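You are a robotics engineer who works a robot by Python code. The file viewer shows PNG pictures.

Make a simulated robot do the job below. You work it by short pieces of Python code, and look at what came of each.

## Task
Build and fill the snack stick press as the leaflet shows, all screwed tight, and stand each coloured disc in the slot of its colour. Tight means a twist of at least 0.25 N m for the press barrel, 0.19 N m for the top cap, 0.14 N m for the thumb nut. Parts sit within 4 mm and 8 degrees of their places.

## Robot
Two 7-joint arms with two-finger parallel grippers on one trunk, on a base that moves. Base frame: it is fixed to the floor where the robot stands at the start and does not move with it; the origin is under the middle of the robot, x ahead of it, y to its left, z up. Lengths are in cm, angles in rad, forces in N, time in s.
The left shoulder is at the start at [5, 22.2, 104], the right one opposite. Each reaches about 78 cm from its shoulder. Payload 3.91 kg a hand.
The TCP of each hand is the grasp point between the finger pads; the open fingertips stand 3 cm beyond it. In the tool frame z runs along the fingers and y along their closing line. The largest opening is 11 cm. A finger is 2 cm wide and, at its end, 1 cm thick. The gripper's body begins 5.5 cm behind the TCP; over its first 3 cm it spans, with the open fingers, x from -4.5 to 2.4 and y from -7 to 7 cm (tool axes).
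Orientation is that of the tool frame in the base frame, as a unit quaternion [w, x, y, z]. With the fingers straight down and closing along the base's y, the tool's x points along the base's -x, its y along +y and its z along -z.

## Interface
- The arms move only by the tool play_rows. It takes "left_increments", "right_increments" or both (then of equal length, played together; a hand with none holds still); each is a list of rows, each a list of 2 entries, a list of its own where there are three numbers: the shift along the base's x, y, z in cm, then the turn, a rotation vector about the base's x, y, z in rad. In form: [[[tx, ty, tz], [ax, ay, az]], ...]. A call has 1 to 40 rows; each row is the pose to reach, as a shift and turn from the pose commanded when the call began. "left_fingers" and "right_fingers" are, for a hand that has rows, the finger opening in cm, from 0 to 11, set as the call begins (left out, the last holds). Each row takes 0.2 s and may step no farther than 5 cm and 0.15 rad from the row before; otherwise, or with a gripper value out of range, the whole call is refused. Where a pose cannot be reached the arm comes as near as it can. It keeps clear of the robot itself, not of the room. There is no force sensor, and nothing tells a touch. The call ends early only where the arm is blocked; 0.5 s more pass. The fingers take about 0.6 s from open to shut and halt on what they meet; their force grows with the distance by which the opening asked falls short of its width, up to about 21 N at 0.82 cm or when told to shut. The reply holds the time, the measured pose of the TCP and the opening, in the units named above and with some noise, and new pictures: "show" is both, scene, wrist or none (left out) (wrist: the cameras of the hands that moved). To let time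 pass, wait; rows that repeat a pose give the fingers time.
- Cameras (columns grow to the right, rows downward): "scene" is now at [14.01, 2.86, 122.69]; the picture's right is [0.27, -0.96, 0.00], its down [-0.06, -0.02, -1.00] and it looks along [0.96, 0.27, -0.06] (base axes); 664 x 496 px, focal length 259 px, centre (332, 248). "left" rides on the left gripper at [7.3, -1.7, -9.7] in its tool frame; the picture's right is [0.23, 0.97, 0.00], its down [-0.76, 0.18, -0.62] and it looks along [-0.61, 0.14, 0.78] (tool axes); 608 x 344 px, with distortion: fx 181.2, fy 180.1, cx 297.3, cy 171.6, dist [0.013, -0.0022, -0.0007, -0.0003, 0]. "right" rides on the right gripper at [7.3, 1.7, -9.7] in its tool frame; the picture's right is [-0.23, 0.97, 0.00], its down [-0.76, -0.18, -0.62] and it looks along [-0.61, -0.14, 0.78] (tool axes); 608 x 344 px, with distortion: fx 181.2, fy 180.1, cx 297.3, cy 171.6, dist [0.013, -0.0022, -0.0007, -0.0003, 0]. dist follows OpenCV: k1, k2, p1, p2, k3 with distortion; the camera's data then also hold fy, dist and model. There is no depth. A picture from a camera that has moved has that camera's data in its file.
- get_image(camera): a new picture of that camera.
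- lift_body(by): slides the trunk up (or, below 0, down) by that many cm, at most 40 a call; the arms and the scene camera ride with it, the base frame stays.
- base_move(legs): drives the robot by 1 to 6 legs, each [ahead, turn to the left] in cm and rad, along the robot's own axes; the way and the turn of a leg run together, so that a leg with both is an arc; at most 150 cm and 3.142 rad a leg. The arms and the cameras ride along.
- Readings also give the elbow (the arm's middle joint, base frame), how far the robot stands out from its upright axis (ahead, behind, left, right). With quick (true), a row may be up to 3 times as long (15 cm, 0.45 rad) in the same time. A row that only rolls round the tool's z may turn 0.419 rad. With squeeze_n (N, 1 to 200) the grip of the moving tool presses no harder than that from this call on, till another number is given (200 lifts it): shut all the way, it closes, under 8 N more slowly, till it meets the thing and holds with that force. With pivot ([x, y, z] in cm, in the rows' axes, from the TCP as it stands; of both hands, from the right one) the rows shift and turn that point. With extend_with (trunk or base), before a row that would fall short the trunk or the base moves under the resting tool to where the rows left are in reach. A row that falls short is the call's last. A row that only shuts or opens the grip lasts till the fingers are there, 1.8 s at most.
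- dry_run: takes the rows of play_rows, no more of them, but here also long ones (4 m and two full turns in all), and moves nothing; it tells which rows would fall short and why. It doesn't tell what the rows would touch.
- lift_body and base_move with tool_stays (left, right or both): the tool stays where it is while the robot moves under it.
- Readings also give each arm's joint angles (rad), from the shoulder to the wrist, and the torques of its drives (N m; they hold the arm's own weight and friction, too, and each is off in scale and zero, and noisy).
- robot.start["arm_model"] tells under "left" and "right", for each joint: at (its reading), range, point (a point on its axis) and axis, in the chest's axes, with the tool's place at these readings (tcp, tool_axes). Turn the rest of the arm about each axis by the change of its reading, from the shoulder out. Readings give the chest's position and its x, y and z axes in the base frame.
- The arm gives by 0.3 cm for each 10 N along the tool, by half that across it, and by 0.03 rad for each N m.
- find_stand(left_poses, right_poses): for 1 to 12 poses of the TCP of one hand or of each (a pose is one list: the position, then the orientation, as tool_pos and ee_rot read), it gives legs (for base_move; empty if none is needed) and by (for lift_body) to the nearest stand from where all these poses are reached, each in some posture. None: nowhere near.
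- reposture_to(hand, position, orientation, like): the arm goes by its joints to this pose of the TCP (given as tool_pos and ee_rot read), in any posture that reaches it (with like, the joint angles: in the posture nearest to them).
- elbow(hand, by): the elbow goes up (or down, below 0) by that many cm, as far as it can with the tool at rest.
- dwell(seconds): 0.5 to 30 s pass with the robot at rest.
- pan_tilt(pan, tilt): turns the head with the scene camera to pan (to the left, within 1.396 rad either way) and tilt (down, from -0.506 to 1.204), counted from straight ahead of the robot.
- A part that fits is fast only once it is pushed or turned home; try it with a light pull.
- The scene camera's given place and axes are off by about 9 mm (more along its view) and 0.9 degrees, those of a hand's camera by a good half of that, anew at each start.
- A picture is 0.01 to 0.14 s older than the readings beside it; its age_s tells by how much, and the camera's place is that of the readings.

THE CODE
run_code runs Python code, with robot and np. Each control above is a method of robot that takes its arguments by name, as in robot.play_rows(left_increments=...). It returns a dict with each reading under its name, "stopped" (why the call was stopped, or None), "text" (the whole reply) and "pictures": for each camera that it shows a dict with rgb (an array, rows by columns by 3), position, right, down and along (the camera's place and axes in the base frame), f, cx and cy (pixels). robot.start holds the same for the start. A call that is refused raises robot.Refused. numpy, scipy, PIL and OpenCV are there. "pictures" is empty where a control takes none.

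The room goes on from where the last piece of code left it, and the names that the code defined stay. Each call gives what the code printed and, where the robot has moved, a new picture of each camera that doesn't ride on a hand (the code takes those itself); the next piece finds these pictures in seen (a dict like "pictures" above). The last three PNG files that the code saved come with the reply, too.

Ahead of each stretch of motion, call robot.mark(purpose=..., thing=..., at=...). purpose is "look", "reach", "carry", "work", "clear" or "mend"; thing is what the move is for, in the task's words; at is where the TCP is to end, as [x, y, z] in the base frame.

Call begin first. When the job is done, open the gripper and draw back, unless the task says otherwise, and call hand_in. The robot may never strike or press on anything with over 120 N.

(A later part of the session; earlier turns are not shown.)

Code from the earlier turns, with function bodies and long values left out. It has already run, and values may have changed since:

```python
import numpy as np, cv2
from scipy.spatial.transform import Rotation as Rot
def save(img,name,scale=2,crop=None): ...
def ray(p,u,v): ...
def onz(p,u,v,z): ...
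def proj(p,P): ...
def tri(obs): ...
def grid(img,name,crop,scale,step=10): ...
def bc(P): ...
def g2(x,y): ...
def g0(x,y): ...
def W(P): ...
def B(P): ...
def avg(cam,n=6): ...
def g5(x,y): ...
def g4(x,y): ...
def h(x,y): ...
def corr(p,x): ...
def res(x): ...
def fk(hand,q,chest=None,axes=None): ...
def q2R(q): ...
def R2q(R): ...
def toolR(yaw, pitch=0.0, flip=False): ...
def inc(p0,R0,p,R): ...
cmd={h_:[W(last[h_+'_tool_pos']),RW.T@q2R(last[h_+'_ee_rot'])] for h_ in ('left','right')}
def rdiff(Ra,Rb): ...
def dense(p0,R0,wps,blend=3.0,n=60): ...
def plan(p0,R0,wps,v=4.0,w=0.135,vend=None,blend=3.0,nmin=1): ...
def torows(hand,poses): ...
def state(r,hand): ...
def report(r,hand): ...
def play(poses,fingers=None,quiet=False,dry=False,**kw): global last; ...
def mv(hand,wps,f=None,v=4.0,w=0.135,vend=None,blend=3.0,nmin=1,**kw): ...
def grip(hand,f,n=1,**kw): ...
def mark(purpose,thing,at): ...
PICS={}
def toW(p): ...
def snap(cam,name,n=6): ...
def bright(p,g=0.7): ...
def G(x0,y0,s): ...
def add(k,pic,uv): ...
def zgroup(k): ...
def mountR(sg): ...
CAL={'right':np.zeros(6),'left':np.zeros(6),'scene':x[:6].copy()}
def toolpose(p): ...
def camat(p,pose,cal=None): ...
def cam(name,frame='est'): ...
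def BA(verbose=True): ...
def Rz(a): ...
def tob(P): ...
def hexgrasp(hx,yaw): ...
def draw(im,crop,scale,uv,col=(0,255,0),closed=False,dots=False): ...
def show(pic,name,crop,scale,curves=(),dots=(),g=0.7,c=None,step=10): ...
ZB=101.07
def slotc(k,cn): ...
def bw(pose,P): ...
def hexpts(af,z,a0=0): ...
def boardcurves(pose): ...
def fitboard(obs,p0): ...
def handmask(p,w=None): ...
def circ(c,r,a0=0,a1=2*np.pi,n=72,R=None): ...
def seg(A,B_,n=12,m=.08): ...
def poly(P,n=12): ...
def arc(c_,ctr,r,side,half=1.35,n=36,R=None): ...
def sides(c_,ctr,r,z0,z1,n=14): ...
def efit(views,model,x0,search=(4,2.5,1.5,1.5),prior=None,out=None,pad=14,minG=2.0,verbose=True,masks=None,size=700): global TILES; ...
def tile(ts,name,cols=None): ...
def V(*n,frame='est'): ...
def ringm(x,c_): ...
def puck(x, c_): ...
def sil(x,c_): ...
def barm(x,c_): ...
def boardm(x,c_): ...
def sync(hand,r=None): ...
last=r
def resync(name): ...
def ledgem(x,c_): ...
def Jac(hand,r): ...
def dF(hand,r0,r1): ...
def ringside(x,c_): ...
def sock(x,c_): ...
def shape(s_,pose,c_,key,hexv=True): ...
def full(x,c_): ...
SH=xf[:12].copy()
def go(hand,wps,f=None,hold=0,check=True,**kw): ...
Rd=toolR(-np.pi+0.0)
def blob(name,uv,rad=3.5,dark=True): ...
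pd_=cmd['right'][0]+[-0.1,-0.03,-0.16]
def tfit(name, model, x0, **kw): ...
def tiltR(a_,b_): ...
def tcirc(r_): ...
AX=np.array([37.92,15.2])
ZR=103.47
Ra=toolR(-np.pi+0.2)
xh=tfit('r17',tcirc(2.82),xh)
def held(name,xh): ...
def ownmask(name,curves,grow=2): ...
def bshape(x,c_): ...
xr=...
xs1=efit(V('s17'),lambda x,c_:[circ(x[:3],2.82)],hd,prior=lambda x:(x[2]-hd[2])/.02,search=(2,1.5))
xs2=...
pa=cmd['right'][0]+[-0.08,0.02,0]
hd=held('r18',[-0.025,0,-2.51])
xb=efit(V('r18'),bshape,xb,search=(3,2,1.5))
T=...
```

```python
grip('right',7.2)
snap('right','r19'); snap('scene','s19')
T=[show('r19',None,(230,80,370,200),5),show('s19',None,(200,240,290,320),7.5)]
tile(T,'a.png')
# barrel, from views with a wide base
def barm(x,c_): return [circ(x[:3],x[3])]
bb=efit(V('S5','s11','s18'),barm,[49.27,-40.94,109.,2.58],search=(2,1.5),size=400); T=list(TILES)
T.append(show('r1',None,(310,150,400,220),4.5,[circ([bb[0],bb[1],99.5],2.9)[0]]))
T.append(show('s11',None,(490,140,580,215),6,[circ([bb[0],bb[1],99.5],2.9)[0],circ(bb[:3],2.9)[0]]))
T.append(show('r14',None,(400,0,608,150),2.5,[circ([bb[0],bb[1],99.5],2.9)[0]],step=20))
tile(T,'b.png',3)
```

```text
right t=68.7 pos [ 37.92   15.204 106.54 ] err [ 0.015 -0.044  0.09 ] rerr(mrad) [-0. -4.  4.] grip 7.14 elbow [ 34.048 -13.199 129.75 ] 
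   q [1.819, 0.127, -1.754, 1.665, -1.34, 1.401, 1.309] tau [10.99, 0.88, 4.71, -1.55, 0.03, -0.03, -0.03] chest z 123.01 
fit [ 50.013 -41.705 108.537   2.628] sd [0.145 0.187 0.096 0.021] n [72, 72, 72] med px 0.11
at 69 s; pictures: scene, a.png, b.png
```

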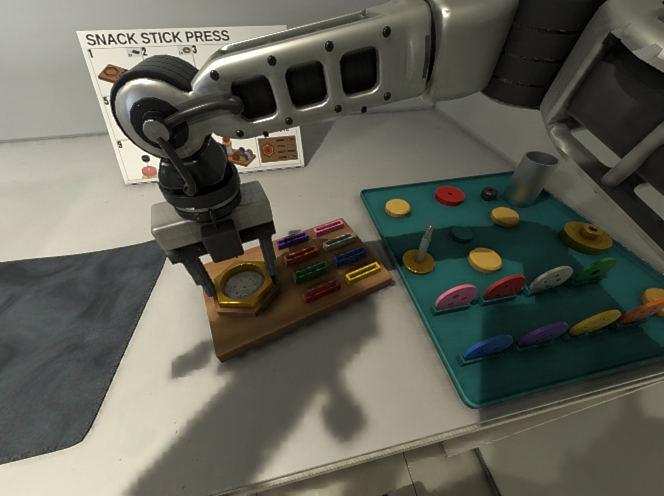

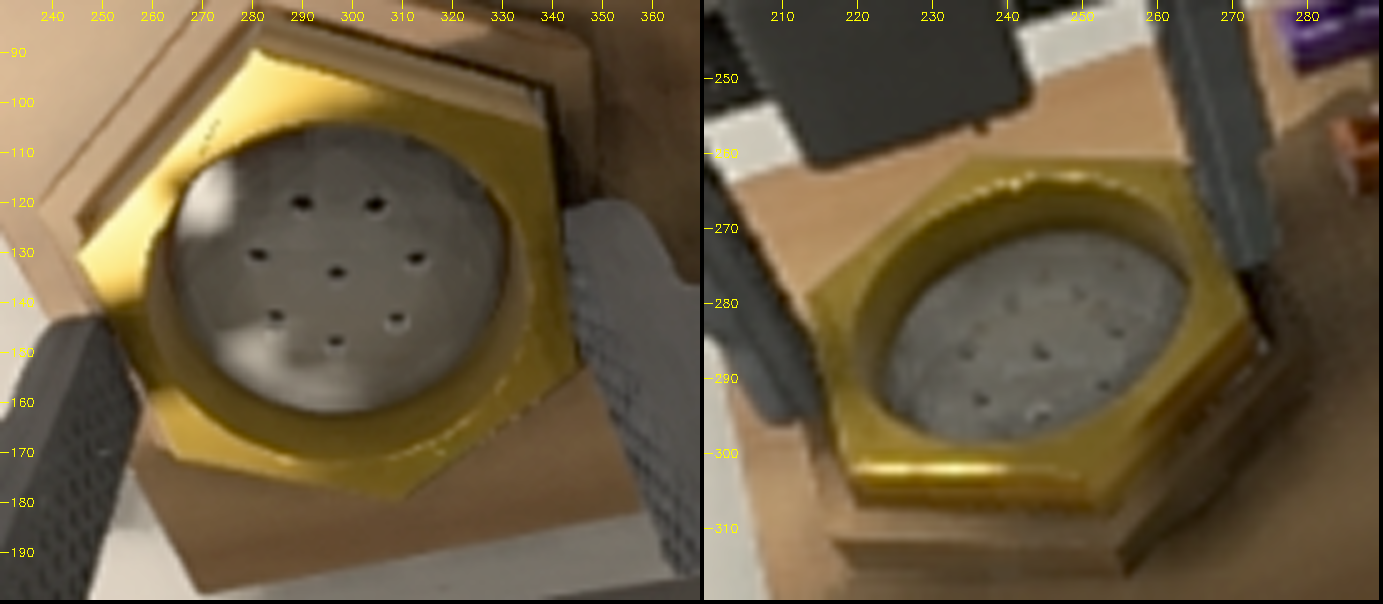

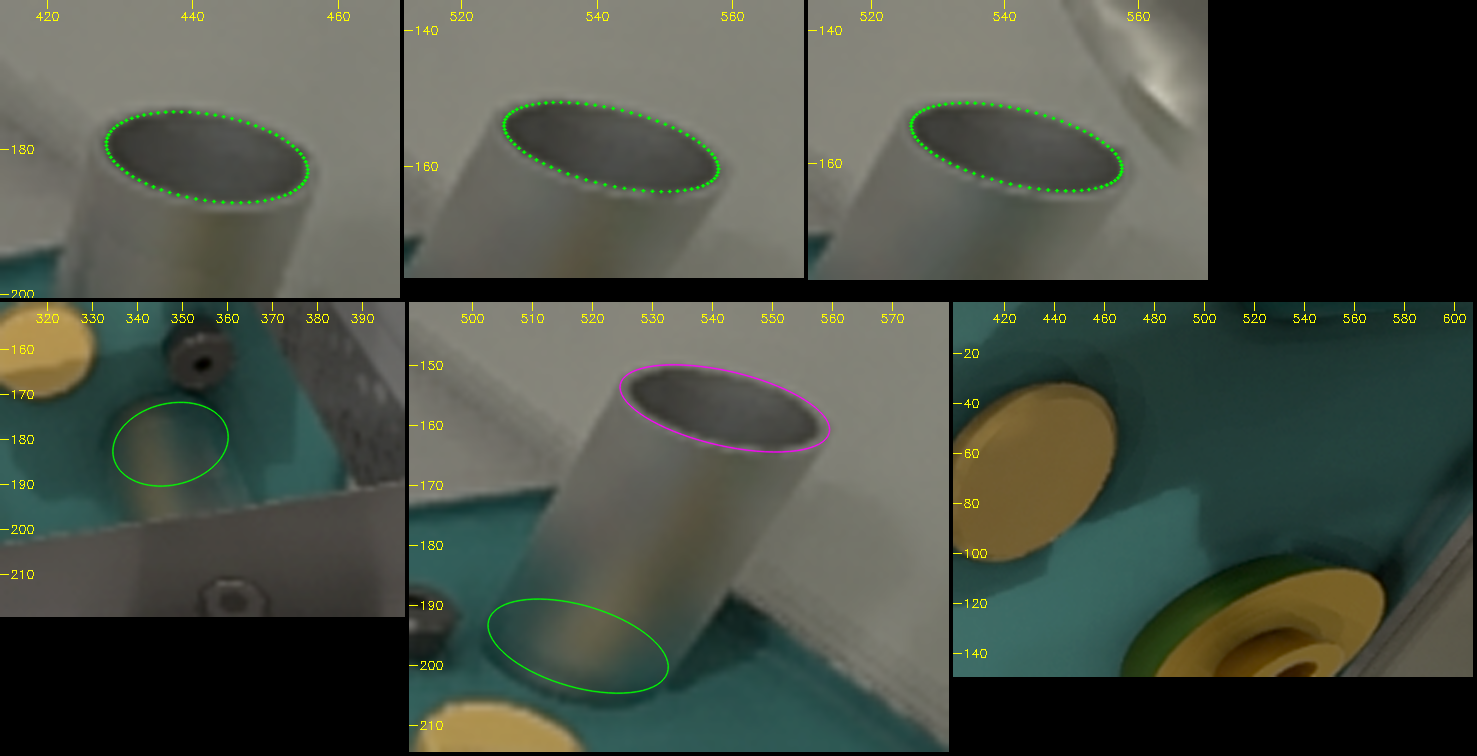

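```python
print('oven',onz(cam('S2'),86,191,99.4),onz(cam('S2'),0,243,99.4),onz(cam('S4'),32,233,101))
VIS={}; xb=efit(V('r19'),bshape,xb,search=(2,1.5))
xr=efit(V('r19'),lambda x,c_:[circ(x[:3],2.99,n=120)],[*xb[:2],ZR],search=(2,1.5))
print('die top',efit(V('r19'),lambda x,c_:[arc(c_,x[:3],2.82,'far',2.0)],[xr[0],xr[1],102.1],search=(2,1.5),prior=lambda x:(x[:2]-xr[:2])/.05))
BP=np.array([37.95,15.17,.238]); ZBT=101.2
lam=1.12; RL=toolR(-1.70,lam,True); cL=bw(BP,[6.0,3.9,ZBT]); pL=cL-RL@np.array([-1,0,3.]); print(cL,pL,cmd['left'])
Rb=toolR(-0.25); pb=np.array([49.45,-41.15,108.4])
pathR=[(cmd['right'][0]+[0,0,7],toolR(-2.75),4),([44,-12,115.5],toolR(-1.55),10),(pb+[-0.5,2,7.2],toolR(-0.35),3),(pb+[0,0,5.5],Rb)]
pathL=[([38,31,128],toolR(0.75)@Rot.from_euler('y',0.35).as_matrix(),10),(pL+[0,3,6],RL,4),(pL+[0,0,1.2],RL)]
PR=plan(*cmd['right'],pathR,v=4.5,w=.14); PL=plan(*cmd['left'],pathL,v=3.5,nmin=len(PR)); print(len(PR),len(PL))
print(pathL[0][1],RL)
play({'right':PR,'left':PL},dry=True)
```

```text
oven [78.935 81.072 99.4  ] [36.962 77.26  99.4  ] [ 70.851  74.416 101.   ]
fit [37.961 15.177  0.238  0.128] sd [0.018 0.013 0.001 0.013] n [271] med px 0.17
fit [ 38.     15.256 103.532] sd [0.023 0.014 0.037] n [114] med px 0.19
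fit [ 38.269  15.225 102.597] sd [0.082 0.022 0.106] n [33] med px 0.2
die top [ 38.269  15.225 102.597]
[ 42.861  20.375 101.2  ] [ 43.153  22.62  103.407] [array([ 26.225,  31.972, 142.65 ]), array([[-1.  , -0.02,  0.  ],
       [-0.02,  1.  ,  0.  ],
       [ 0.  ,  0.  , -1.  ]])]
22 22
[[-0.687 -0.682 -0.251]
 [-0.64   0.732 -0.234]
 [ 0.343  0.    -0.939]] [[-0.056 -0.992 -0.116]
 [-0.432  0.129 -0.893]
 [ 0.9    0.    -0.436]]
dry 22 rows: every row is in reach
at 69 s; pictures: scene
```

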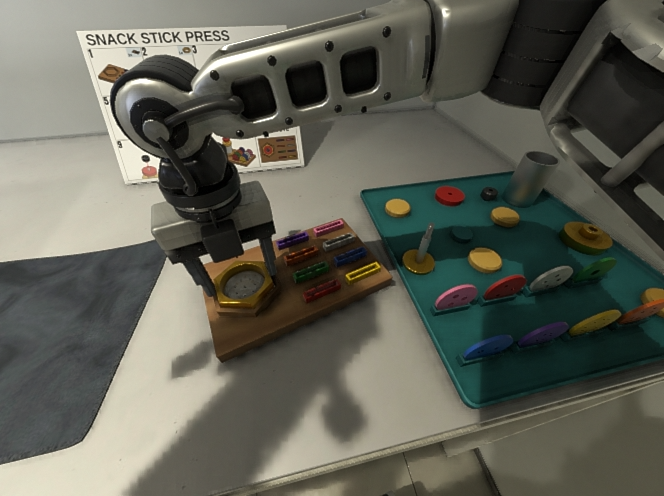

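```python
u=blob('r19',(297,134),3); print([onz(cam('r19'),*u,z) for z in (102.0,102.2,102.4)])
mark('reach','press barrel',pb)
r=play({'right':PR,'left':PL},{'right':7.4,'left':0}); print(r['stands out'])
snap('right','r20'); snap('left','l1'); snap('scene','s20')
a_=show('r20',None,(0,0,608,344),2.2,[circ([49.45,-41.15,109],2.6)[0]],step=20); b_=show('l1',None,(0,0,608,344),2.2,boardcurves(np.r_[BP,.13])+[circ([38,15.25,103.5],2.99)[0]],step=20)
tile([a_,b_],'a.png',1)
```

```text
[array([ 37.931,  15.244, 102.   ]), array([ 38.033,  15.241, 102.2  ]), array([ 38.134,  15.237, 102.4  ])]
right t=73.6 pos [ 49.522 -41.179 113.83 ] err [ 0.072 -0.029 -0.07 ] rerr(mrad) [-0.  6.  5.] grip 7.44 elbow [ 21.787 -36.284 126.63 ] 
   q [1.789, 1.045, -1.564, 0.929, -1.602, 1.798, -3.002] tau [11.36, -1.85, 4.29, 0.07, -0.1, 0.03, 0.02] chest z 122.92 
left t=73.6 pos [ 43.176  22.755 104.54 ] err [ 0.023  0.135 -0.067] rerr(mrad) [-1. -2.  1.] grip 0.02 elbow [ 25.898  51.582 130.59 ] 
   q [-1.162, 2.433, 0.588, 1.646, 0.272, 0.904, -2.126] tau [11.62, 1.87, 5.33, -1.14, 0.66, 0.43, 0.0] chest z 122.92 
[53.6, 29.3, 48.2, 58.4]
at 74 s; pictures: scene, a.png
```

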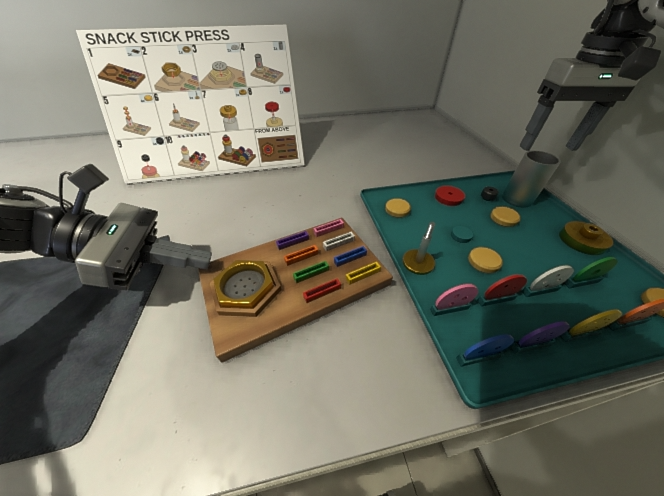

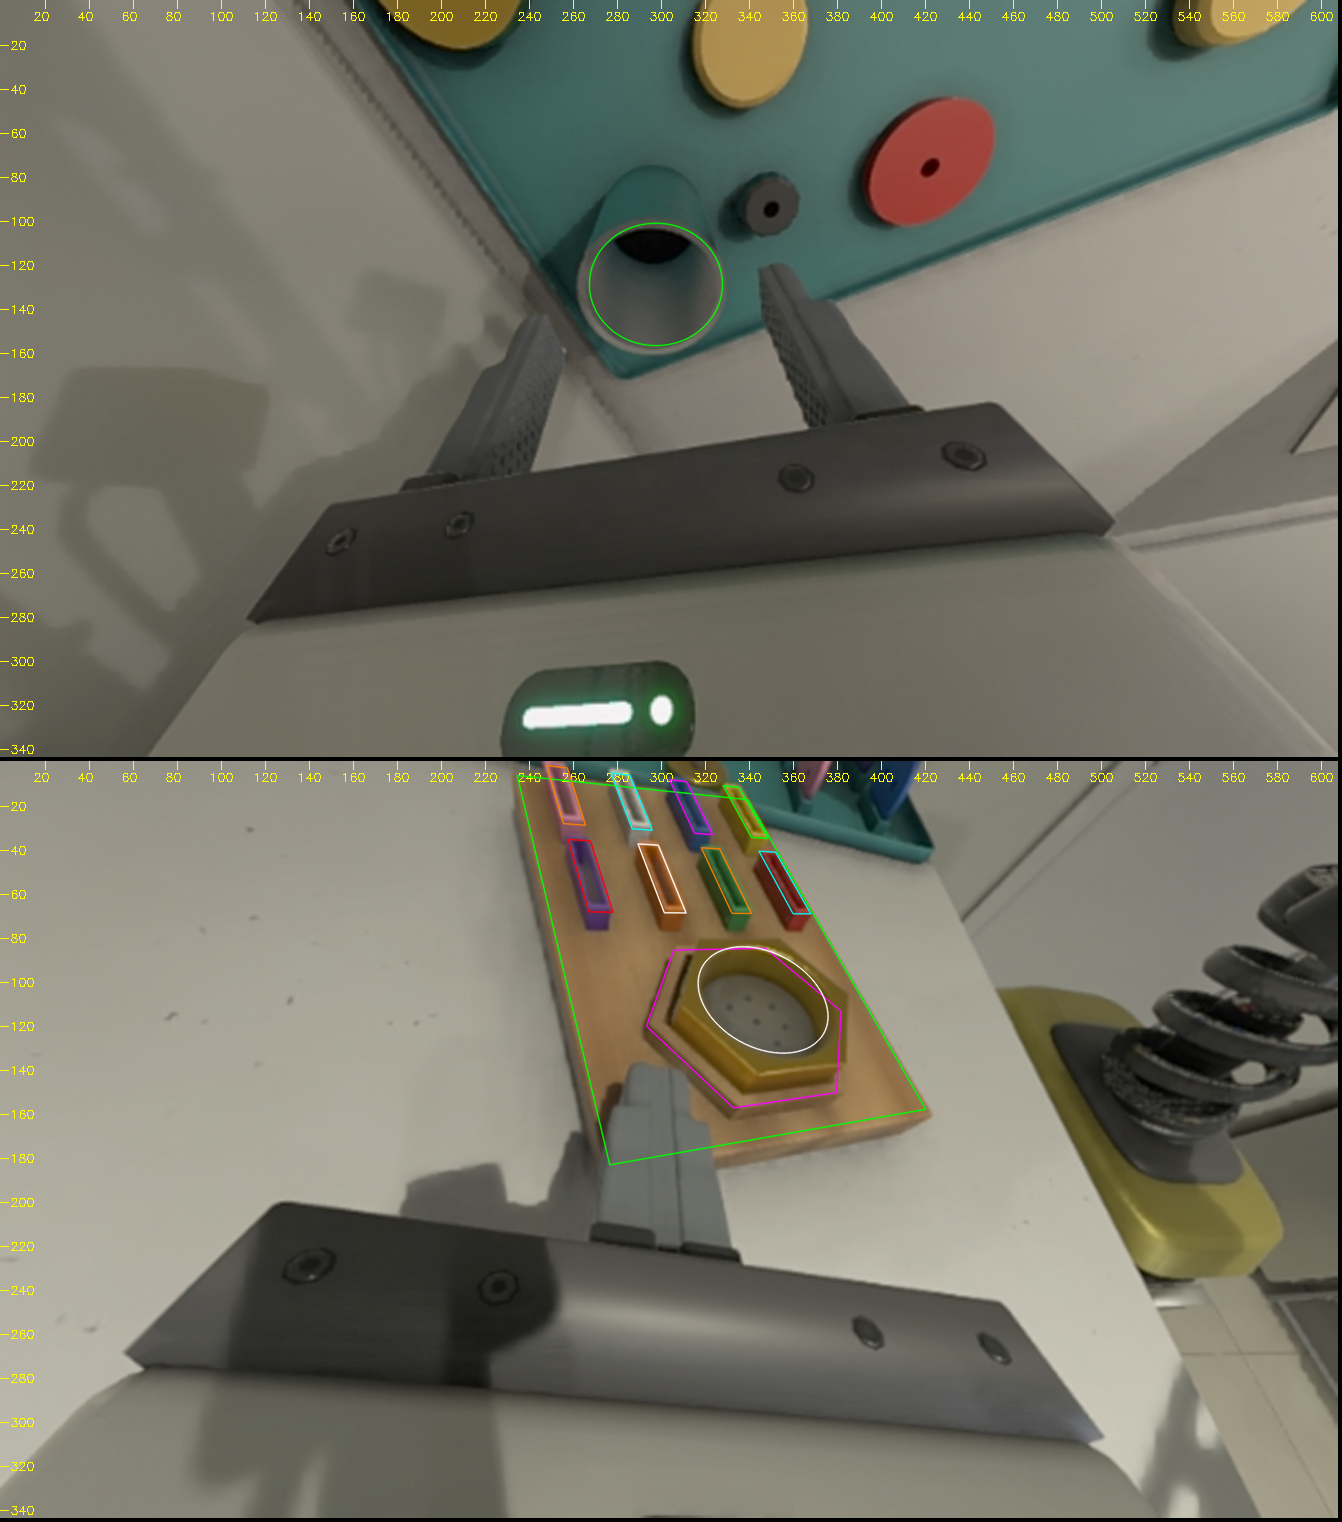

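```python
def barm(x,c_): 
    L_=[circ(x[:3],x[3])]
    if c_['cam']!='scene': L_+=[arc(c_,x[:3],x[4],'far',1.6),arc(c_,[x[0],x[1],x[5]],x[4],'near',1.2),arc(c_,[x[0],x[1],x[5]],x[3],'far',.9)]
    return L_
bb=efit(V('r20','s20','S5'),barm,[49.55,-41.3,108.9,2.58,2.88,99.5],search=(2,1.5,1.2),size=600); T=list(TILES[:2])
print(cam('r20')['tool'][0])
# left camera: mount error from the stand
pl=PICS['l1']; TL=toolpose(pl); VIS={}
def lcam(x): return camat(pl,TL,x)
c0l=lcam(np.zeros(6)); Rc0=np.stack([c0l['right'],c0l['down'],c0l['along']],1)
def lmodel(x,c_):
    L_=shape(SH,[37.96,15.177,.238,.128],c_,'l',False)+[circ([38,15.256,103.53],2.99)]
    c1=lcam(x); R1=np.stack([c1['right'],c1['down'],c1['along']],1); M=Rc0@R1.T
    return [((P-c1['position'])@M.T+c0l['position'],T_@M.T) for P,T_ in L_]
xl=efit([('l1',c0l)],lmodel,np.zeros(6),search=(5,3,2,1.5),prior=lambda x:x/[.35,.35,.5,.008,.008,.008],size=600); T+=TILES
tile(T,'a.png',2)
c1=camat(pl,(np.zeros(3),np.eye(3)),xl); print(proj(c1,[[1,0,3],[1,1,3],[1,-1,3]]))
```

```text
fit [ 49.672 -41.448 108.707   2.641   2.985  99.22 ] sd [0.017 0.013 0.026 0.011 0.012 0.08 ] n [179, 70, 72] med px 0.12
[ 49.531 -41.22  113.845]
fit [-0.193 -0.354  0.686  0.001  0.012 -0.002] sd [0.056 0.046 0.051 0.002 0.003 0.002] n [433] med px 0.34
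[[300.878 138.419]
 [313.922 141.189]
 [287.529 135.579]]
at 74 s; pictures: a.png
```

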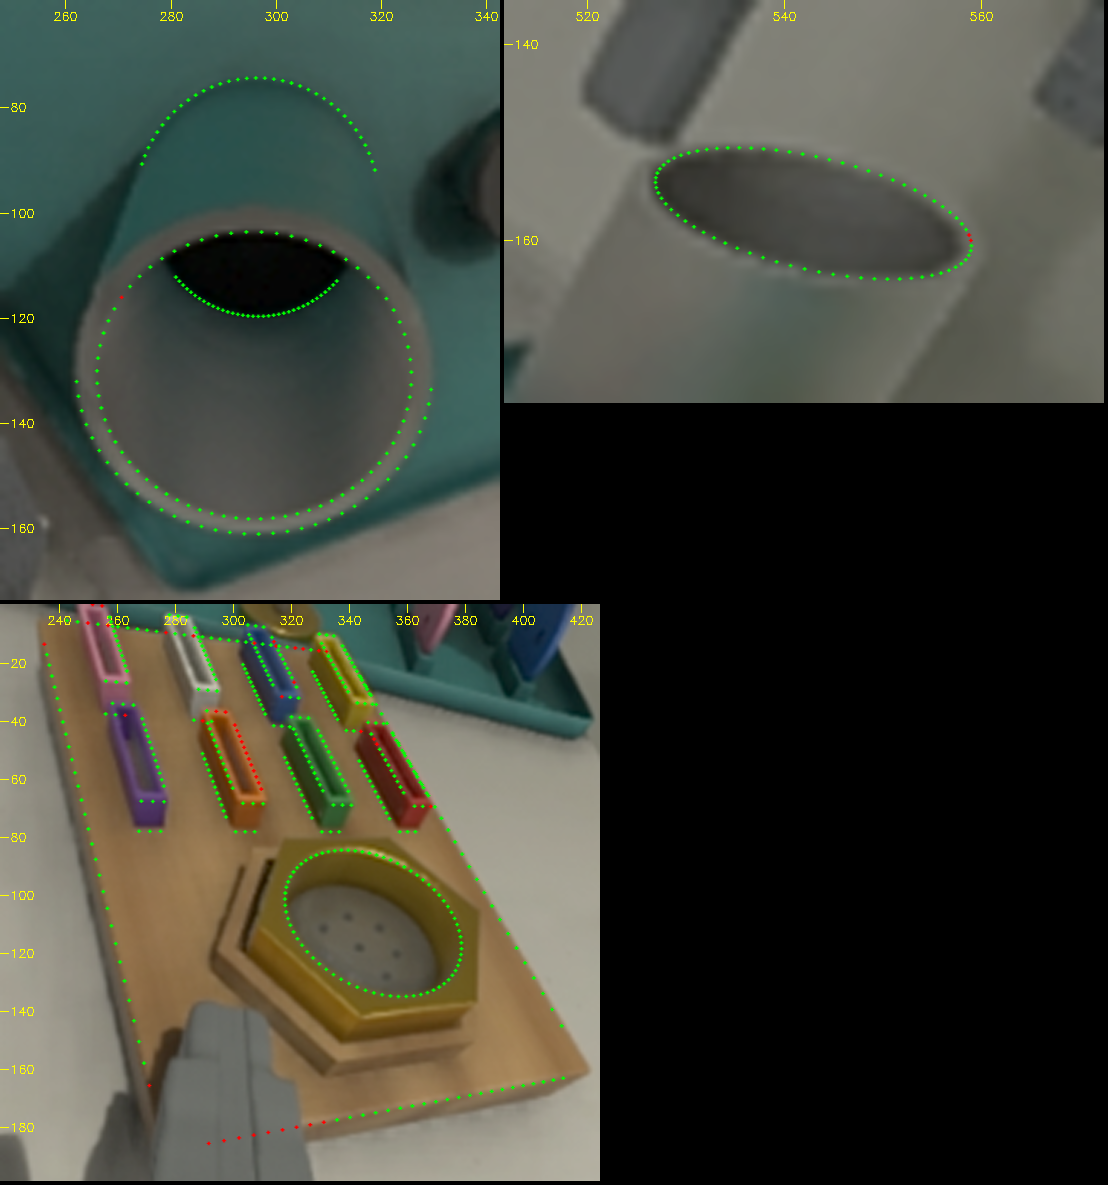

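```python
CAL['left']=xl.copy()
resync('r20')
Rb=toolR(-0.42); pb=np.array([49.6,-41.41,108.35])
mark('reach','press barrel',pb)
go('right',[(pb+[0,0,3.5],toolR(-0.34),1),(pb,Rb)],v=2.2)
r=grip('right',0)
snap('right','r21')
def hbar(x,c_): # top centre, tilt, length, r_in, r_out
    R=tiltR(x[3],x[4]); bot=np.array(x[:3])-R[:,2]*x[5]
    return [circ(x[:3],x[6],R=R),arc(c_,x[:3],x[7],'far',1.6,R=R),arc(c_,bot,x[7],'near',1.2,R=R),arc(c_,bot,x[6],'far',.5,R=R)]
xh=tfit('r21',hbar,[0,0,0.5,0,0,9.4,2.6,2.945],prior=lambda x:[(x[7]-2.945)/.005,x[3]/.01,x[4]/.01],out='a.png',size=900)
```

```text
right t=75.0 pos [ 49.32  -41.355 108.38 ] err [-0.28   0.055  0.03 ] rerr(mrad) [-5. -2.  5.] grip 7.44 elbow [ 21.158 -37.237 124.53 ] 
   q [1.672, 1.094, -1.569, 0.998, -1.585, 1.672, -2.806] tau [10.35, -0.62, 4.67, -0.01, -0.01, -0.09, 0.02] chest z 122.93 
right t=76.0 pos [ 49.322 -41.377 108.39 ] err [-0.278  0.033  0.04 ] rerr(mrad) [ 0.  0. -1.] grip 5.88 elbow [ 21.158 -37.237 124.53 ] 
   q [1.67, 1.094, -1.567, 0.997, -1.585, 1.672, -2.803] tau [10.34, -0.99, 4.72, -0.66, -0.07, 0.06, -0.04] chest z 122.93 
fit [-0.828  0.224 -0.5   -0.011 -0.036 10.239  2.938  2.945] sd [0.062 0.03  0.068 0.006 0.006 0.143 0.03  0.01 ] n [140] med px 0.19
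at 76 s; pictures: scene, a.png
```

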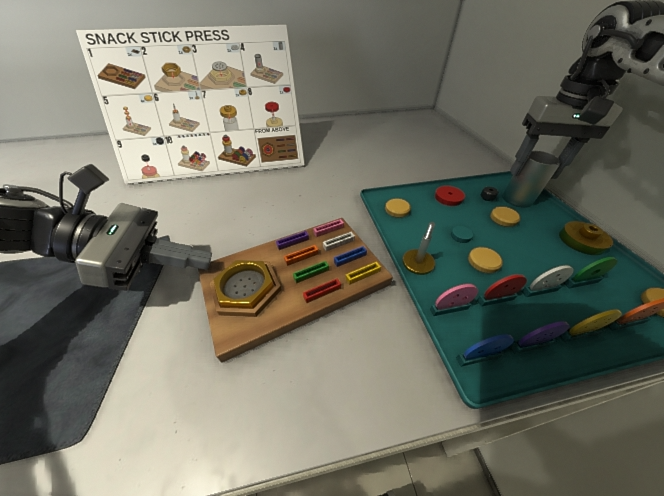

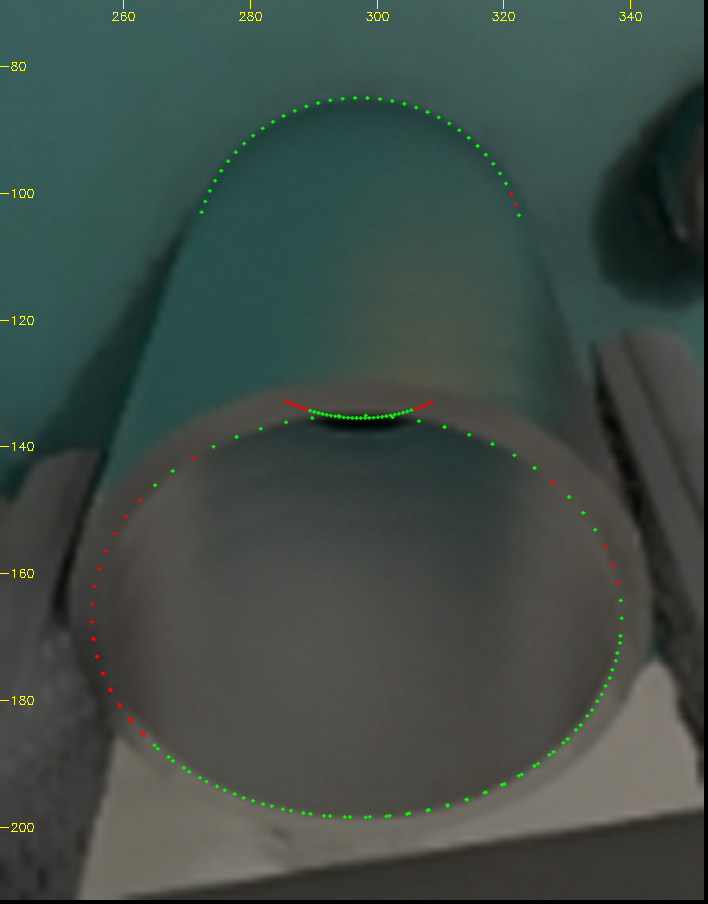

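```python
_efit=efit
def efit(views,model,x0,prior=None,**kw):
    pr_=(lambda x:np.tile(np.atleast_1d(np.array(prior(x),float)).ravel()/20,400)) if prior else None
    return _efit(views,model,x0,prior=pr_,**kw)
RI,RO,LB=2.61,2.95,9.4
def hbar(x,c_):
    R=tiltR(x[3],x[4]); bot=np.array(x[:3])-R[:,2]*x[5]
    return [circ(x[:3],RI,R=R),arc(c_,x[:3],RO,'far',1.6,R=R),arc(c_,x[:3],RO,'near',1.0,R=R),arc(c_,bot,RO,'near',1.2,R=R),arc(c_,bot,RI,'far',.25,n=8,R=R)]
xh=tfit('r21',hbar,[-0.25,0,0.5,0,0,9.4],prior=lambda x:[x[3]/.01,x[4]/.01],out='a.png',size=900,search=(2,1.5,1.2))
```

```text
fit [-0.114  0.024  0.397 -0.003  0.001  9.428] sd [0.017 0.013 0.024 0.003 0.003 0.113] n [142] med px 0.0
at 76 s; pictures: a.png
```

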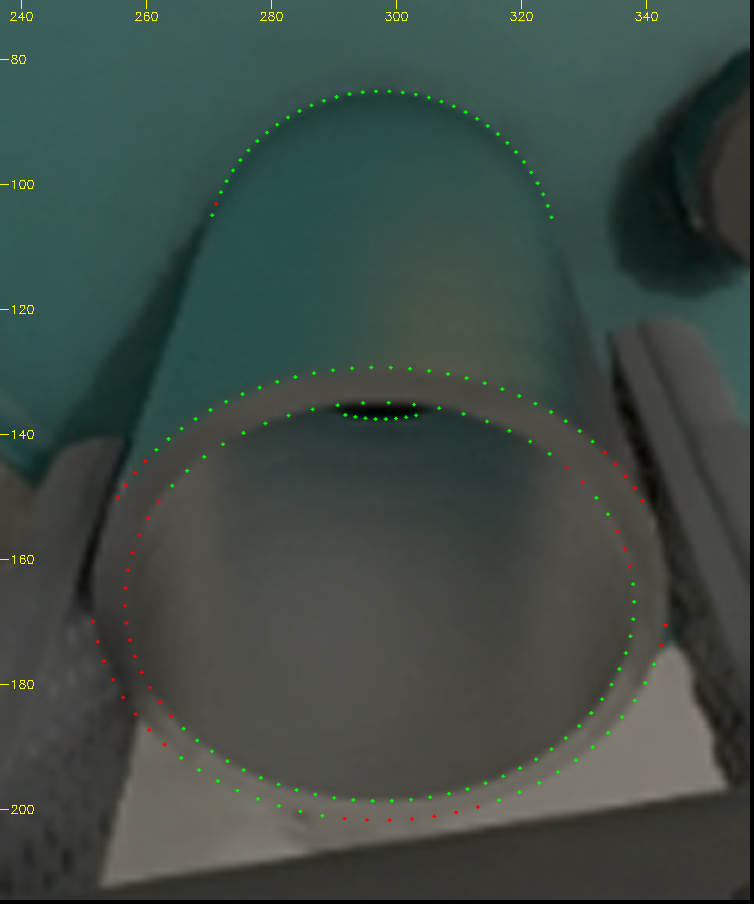

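```python
HB=xh.copy()
AX=np.array([37.98,15.22]); ZR=103.5
Rs=toolR(1.15); off=Rs@(HB[:3]*[1,-1,-1]); ph=np.array([AX[0]-off[0],AX[1]-off[1],ZR+1.0+9.03])
pathR=[(pb+[0,0,6.5],toolR(-0.42),4),([48.5,-8,115.2],toolR(0.3),12),(ph+[0.3,-1.5,1.6],toolR(1.1),1.5),(ph,Rs)]
PR=plan(*cmd['right'],pathR,v=4.0,vend=.2)
PL=[tuple(cmd['left'])]*(len(PR)-5)+plan(*cmd['left'],[(pL+[0,0,-0.25],RL)],v=0.5,nmin=5)[:5]
print(len(PR),len(PL),PL[-1][0])
d=play({'right':PR,'left':PL},dry=True)
if 'every row' in d['text']:
    r0=last; mark('carry','press barrel',ph)
    r=play({'right':PR,'left':PL}); dF('left',r0,r)
    snap('right','r22'); snap('left','l2'); snap('scene','s22')
    xh=tfit('r22',hbar,HB,prior=lambda x:[x[3]/.02,x[4]/.02,(x[5]-9.43)/.05],search=(2,1.5,1.2),size=600); T=list(TILES)
    T+=[show('l2',None,(260,0,440,190),3.4,[circ([38,15.25,103.5],2.99)[0]]),show('s22',None,(180,190,310,330),4.6,[circ([38,15.25,103.5],2.99)[0]])]
    tile(T,'a.png')
```

```text
19 19 [ 43.153  22.62  103.157]
dry 19 rows: every row is in reach
right t=80.2 pos [ 37.743  15.169 113.72 ] err [-0.169  0.043  0.19 ] rerr(mrad) [3. 3. 1.] grip 5.88 elbow [ 34.573 -13.263 128.77 ] 
   q [1.759, 0.138, -1.468, 1.623, -1.375, 1.686, -2.77] tau [12.19, 1.26, 6.22, -1.59, 0.06, 0.02, -0.05] chest z 123.05 
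left t=80.2 pos [ 43.213  22.556 103.49 ] err [ 0.06  -0.064  0.333] rerr(mrad) [-12.  -4.  -1.] grip 0.02 elbow [ 27.09   50.509 131.02 ] 
   q [-1.168, 2.482, 0.527, 1.628, 0.372, 0.923, -2.222] tau [7.8, 1.53, 1.41, -1.54, -0.62, -0.59, -0.02] chest z 123.05 
   force by hand (N) [  0.4   1.5 -10.5] torque [-0.03 -0.01 -0.1 ]
fit [-0.14   0.023  0.374 -0.004 -0.     9.495] sd [0.019 0.014 0.024 0.004 0.003 0.096] n [140] med px 0.0
at 80 s; pictures: scene, a.png
```

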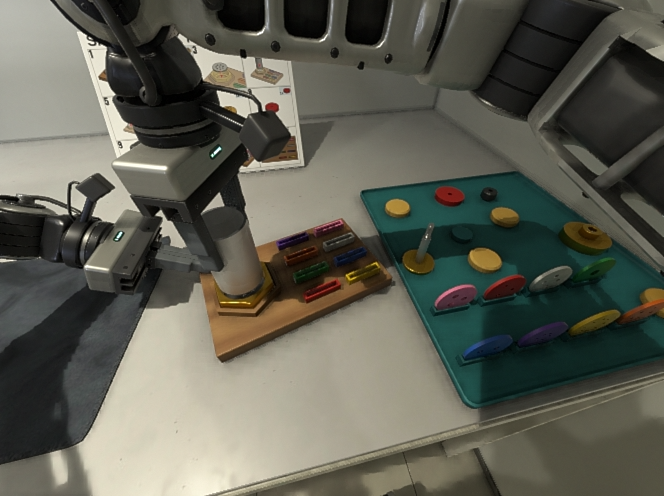

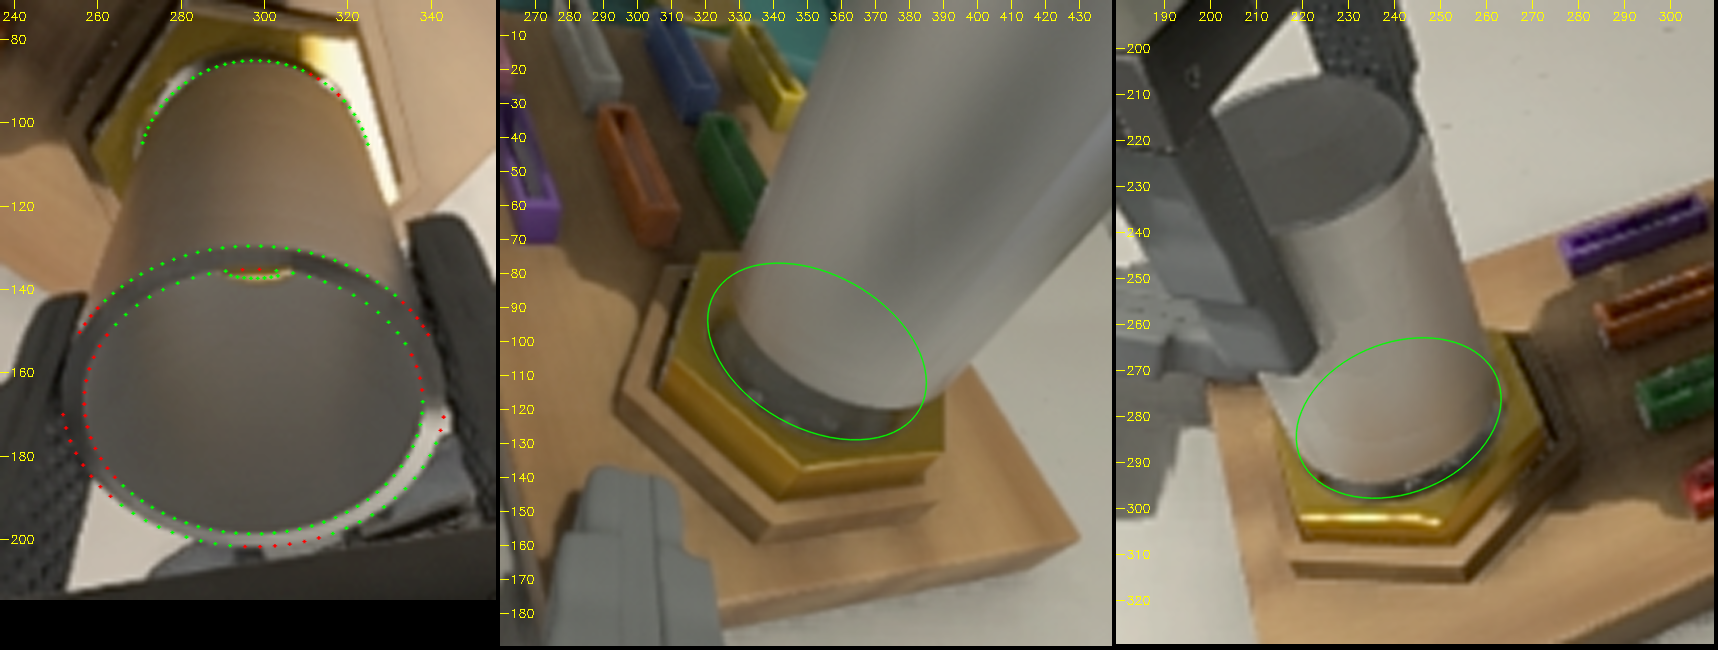

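```python
def relfit(names,zlow,rlow,rup,d0,hl=(1.25,1.25,1.25),hu=1.25,ax=None,ztop=None,**kw):
    views=V(*names); ax=AX if ax is None else ax
    for i,(k,c_) in enumerate(views): c_['i']=i
    def m(x,c_):
        i=c_['i']; lo=np.array([x[3+2*i],x[4+2*i],zlow]); up=lo+x[:3]
        L_=[arc(c_,lo,rlow,'near',hl[i]),arc(c_,up,rup,'near',hu)]
        if ztop: L_.append(sides(c_,up,rup,up[2]+.3,up[2]+ztop,10))
        return L_
    return efit(views,m,np.r_[d0,np.tile(ax,len(names))],**kw)
tp,tR=cam('r22')['tool']; R_=tiltR(*xh[3:5]); bot=held('r22',xh[:3]-R_[:,2]*xh[5]); print('bottom',bot)
xr=relfit(['r22','l2','s22'],103.5,2.99,2.95,[-0.1,0.05,1.15],ztop=3,search=(2,1.5,1.2),out='a.png',size=480,pad=8)
VIS={}; xb=efit(V('r22'),bshape,xb,search=(2,1.5),out='b.png',size=1200)
```

```text
bottom [ 37.732  15.229 104.543]
fit [-0.146 -0.035  1.109 37.894 15.245 38.012 15.317 37.813 15.138] sd [0.028 0.025 0.027 0.035 0.029 0.028 0.022 0.028 0.027] n [69, 82, 89] med px 0.14
fit [37.937 15.166  0.242  0.227] sd [0.026 0.016 0.002 0.028] n [196] med px 0.12
at 80 s; pictures: a.png, b.png
```

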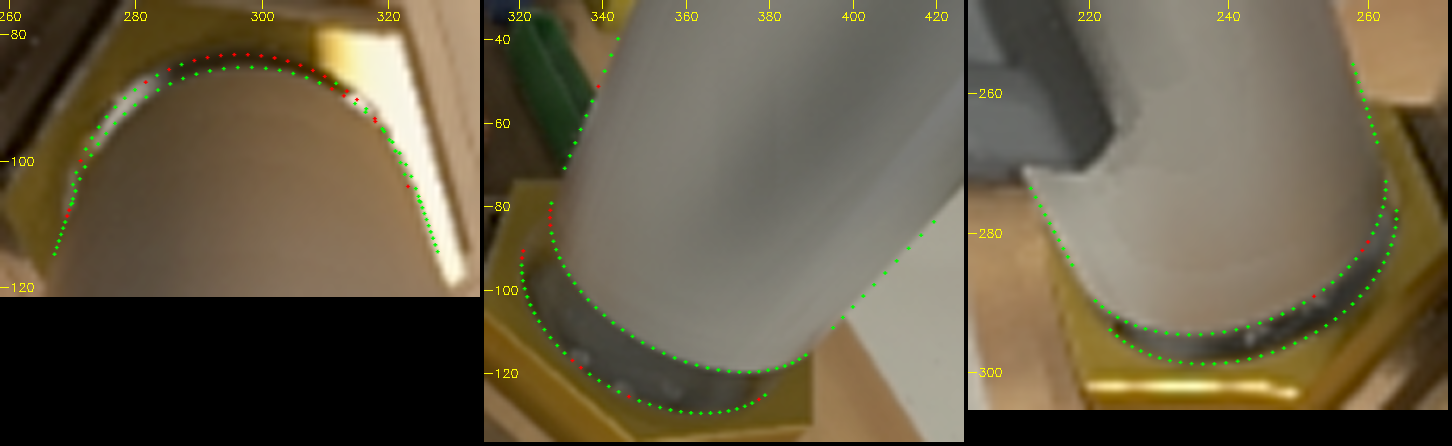

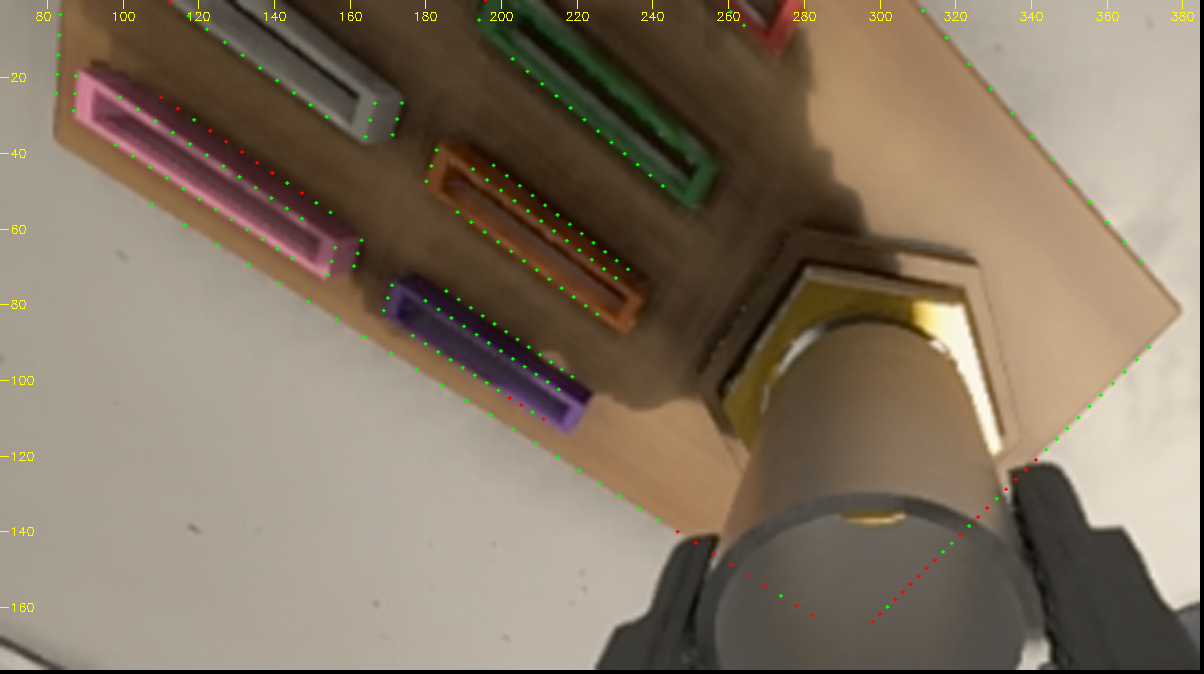

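```python
r0=last; p0=cmd['right'][0]+[0.15,0.035,0]
mv('right',[(p0+[0,0,-0.5],Rs,.2),(p0+[0,0,-1.55],Rs)],v=0.6); dF('right',r0,last)
snap('right','r23'); snap('left','l3'); snap('scene','s23')
def views3(r_,l_,s_,name='a.png',cr=(230,50,370,210),cl=(280,0,440,170),cs=(180,200,300,330)):
    tile([show(r_,None,cr,480/(cr[2]-cr[0]),step=20),show(l_,None,cl,500/(cl[2]-cl[0]),step=20),show(s_,None,cs,480/(cs[2]-cs[0]),step=20)],name)
views3('r23','l3','s23')
xh=tfit('r23',lambda x,c_:hbar([*x,9.43],c_)[:3],HB[:5],prior=lambda x:[x[3]/.02,x[4]/.02],search=(2,1.5,1.2))
print(cam('r22')['tool'][0],cam('r23')['tool'][0])
```

```text
right t=81.3 pos [ 37.801  15.285 112.46 ] err [-0.261  0.125  0.48 ] rerr(mrad) [ 7. -6.  1.] grip 5.88 elbow [ 34.638 -13.473 128.03 ] 
   q [1.738, 0.138, -1.484, 1.63, -1.401, 1.663, -2.768] tau [9.08, 0.81, 3.53, -1.62, -0.1, -0.3, -0.06] chest z 123.07 
   force by hand (N) [ 1.5  1.5 -9.5] torque [0.03 0.09 0.01]
fit [-0.111  0.026  0.41  -0.009 -0.003] sd [0.049 0.015 0.068 0.009 0.013] n [96] med px 0.01
[ 37.699  15.078 113.664] [ 37.866  15.237 112.402]
at 81 s; pictures: scene, a.png
```

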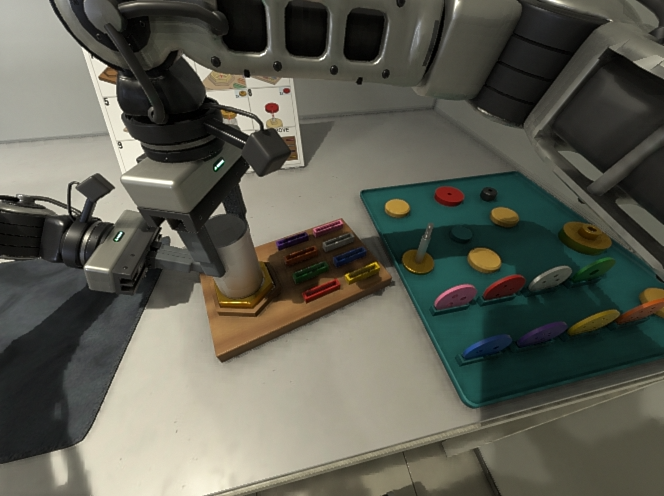

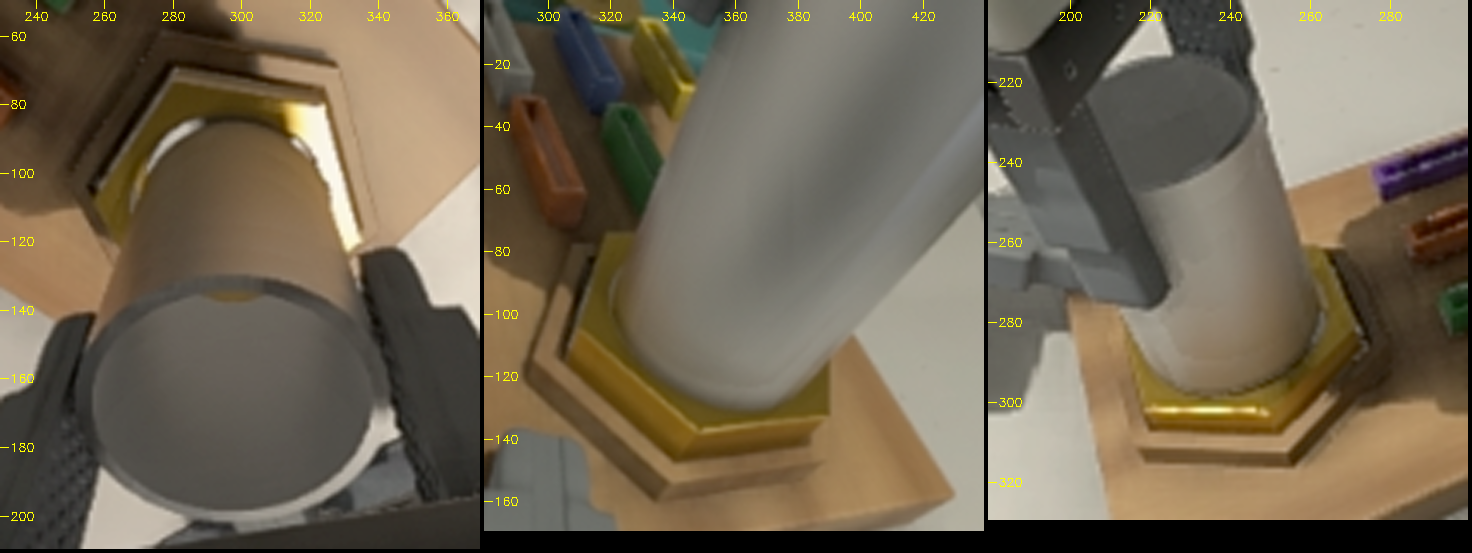

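```python
def sidefit(names,ctr,r_,z0,z1,**kw):
    views=V(*names)
    for i,(k,c_) in enumerate(views): c_['i']=i
    return efit(views,lambda x,c_:[sides(c_,ctr[c_['i']]+x[:2],r_,z0,z1,25)],[-0.1,0.],**kw)
ctr=xr[3:].reshape(3,2)
# ring centre in the new pictures, from its outer hexagon
def ringout(x,c_):
    top=hexpts(x[3],103.5,x[2])+[x[0],x[1],0]; L_=[]
    for i in range(6):
        mid=(top[i]+top[(i+1)%6])/2; n_=mid[:2]-x[:2]; d=c_['position'][:2]-x[:2]
        if VIS.setdefault((id(c_),i),n_@d/np.linalg.norm(n_)/np.linalg.norm(d)>-.1): L_.append(seg(top[i],top[(i+1)%6],16,.15))
    return L_
for a_,b_,i in (('r22','r23',0),('l2','l3',1),('s22','s23',2)):
    o=[]
    for k in (a_,b_):
        VIS={}; o.append(efit(V(k),ringout,[*ctr[i],.24,7.15],prior=lambda x:[(x[2]-.24)/.005,(x[3]-7.15)/.01],search=(1.5,1.2),verbose=False)[:2])
    print(a_,o); ctr[i]+=o[1]-o[0]
print(ctr)
sidefit(['r23','l3','s23'],ctr,2.95,104.2,107,search=(2,1.5),out='a.png',size=480)
show('r23','b.png',(255,70,340,125),14,[circ([*ctr[0],103.5],2.99)[0]])
```

```text
r22 [array([37.937, 15.209]), array([37.969, 15.204])]
l2 [array([38.017, 15.17 ]), array([38.08 , 15.353])]
s22 [array([37.82, 15.08]), array([37.819, 15.091])]
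[[37.926 15.24 ]
 [38.076 15.5  ]
 [37.813 15.15 ]]
fit [0.022 0.088] sd [0.016 0.025] n [48, 39, 49] med px 0.29
at 81 s; pictures: a.png, b.png
```

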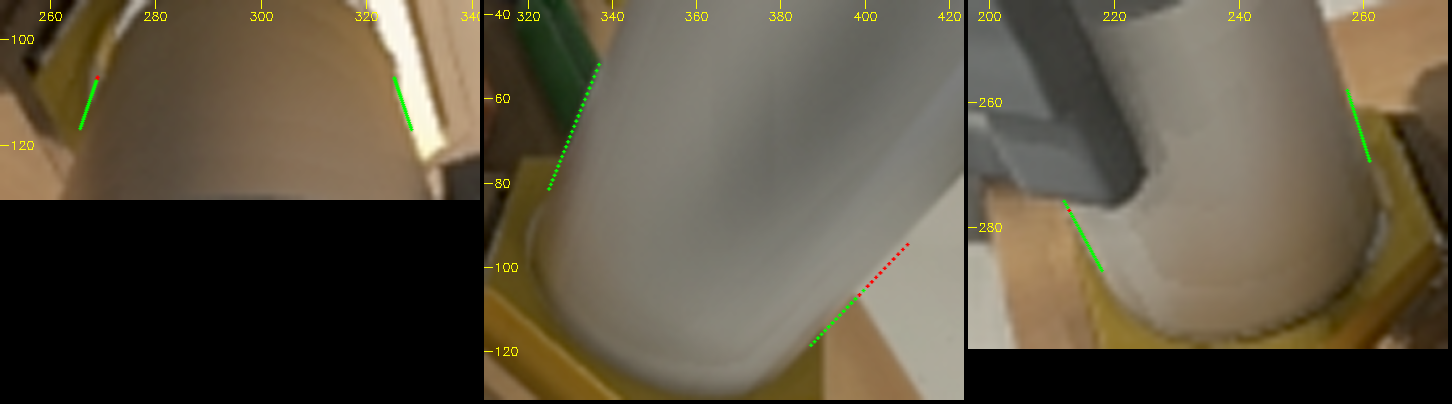

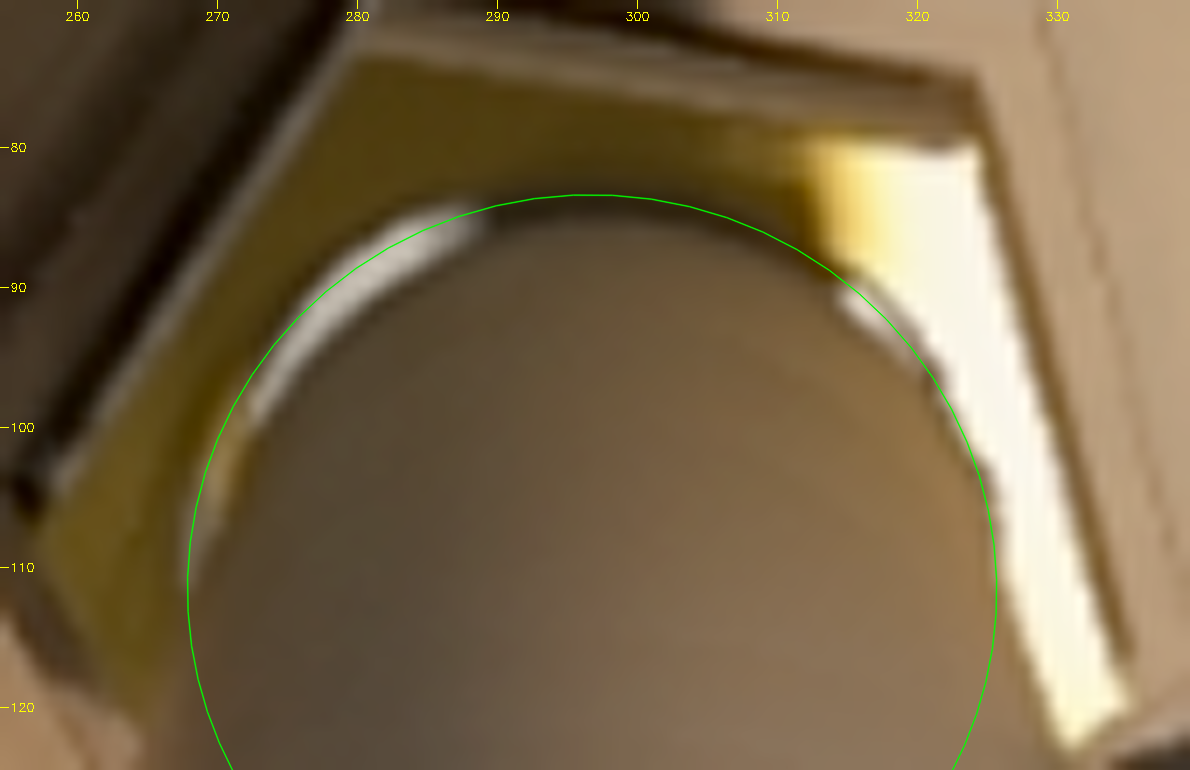

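```python
def screwposes(hand,off_t,yaw0,dyaw,axis_xy,z0,z1,step=0.14,ease=True):
    n=int(np.ceil(abs(dyaw)/step)); 
    e=np.ones(n+ (2 if ease and n>3 else 0))
    if ease and n>3: e[0]=.45;e[-1]=.4; e[-2]=.8;e[1]=.85
    t=np.cumsum(e)/e.sum(); o=[]
    for s_ in t:
        R=toolR(yaw0+dyaw*s_); d=R@np.array([off_t[0],-off_t[1],0]); o.append((np.array([axis_xy[0]-d[0],axis_xy[1]-d[1],z0+(z1-z0)*s_]),R))
    return o
offb=np.array([-0.12,0.02])
d=Rs@np.array([offb[0],-offb[1],0]); axc=cmd['right'][0][:2]+d[:2]+[0.0,-0.15]; z=cmd['right'][0][2]; print(axc,z)
mark('work','press barrel',[*axc,z-0.5])
ps=screwposes('right',offb,1.15,-0.1,axc,z+.2,z+.2)+screwposes('right',offb,1.05,-1.05,axc,z+.15,z-0.1)
r=play({'right':ps}); dF('right',r0,r); yaw=0.0
snap('right','r24'); snap('left','l4'); snap('scene','s24'); views3('r24','l4','s24'); print(cam('r24')['tool'][0])
```

```text
[38.129 15.112] 111.98
right t=84.1 pos [ 37.783  15.293 111.98 ] err [-0.226  0.161  0.1  ] rerr(mrad) [-5. -5. -2.] grip 5.88 elbow [ 34.264 -13.515 129.5  ] 
   q [1.792, 0.134, -1.555, 1.627, -1.353, 1.607, -1.623] tau [12.65, 1.01, 5.68, -2.0, -0.1, -0.1, 0.0] chest z 123.03 
   force by hand (N) [ 1.1  1.  -1. ] torque [-0.09  0.03 -0.05]
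[ 37.851  15.295 112.005]
at 84 s; pictures: scene, a.png
```

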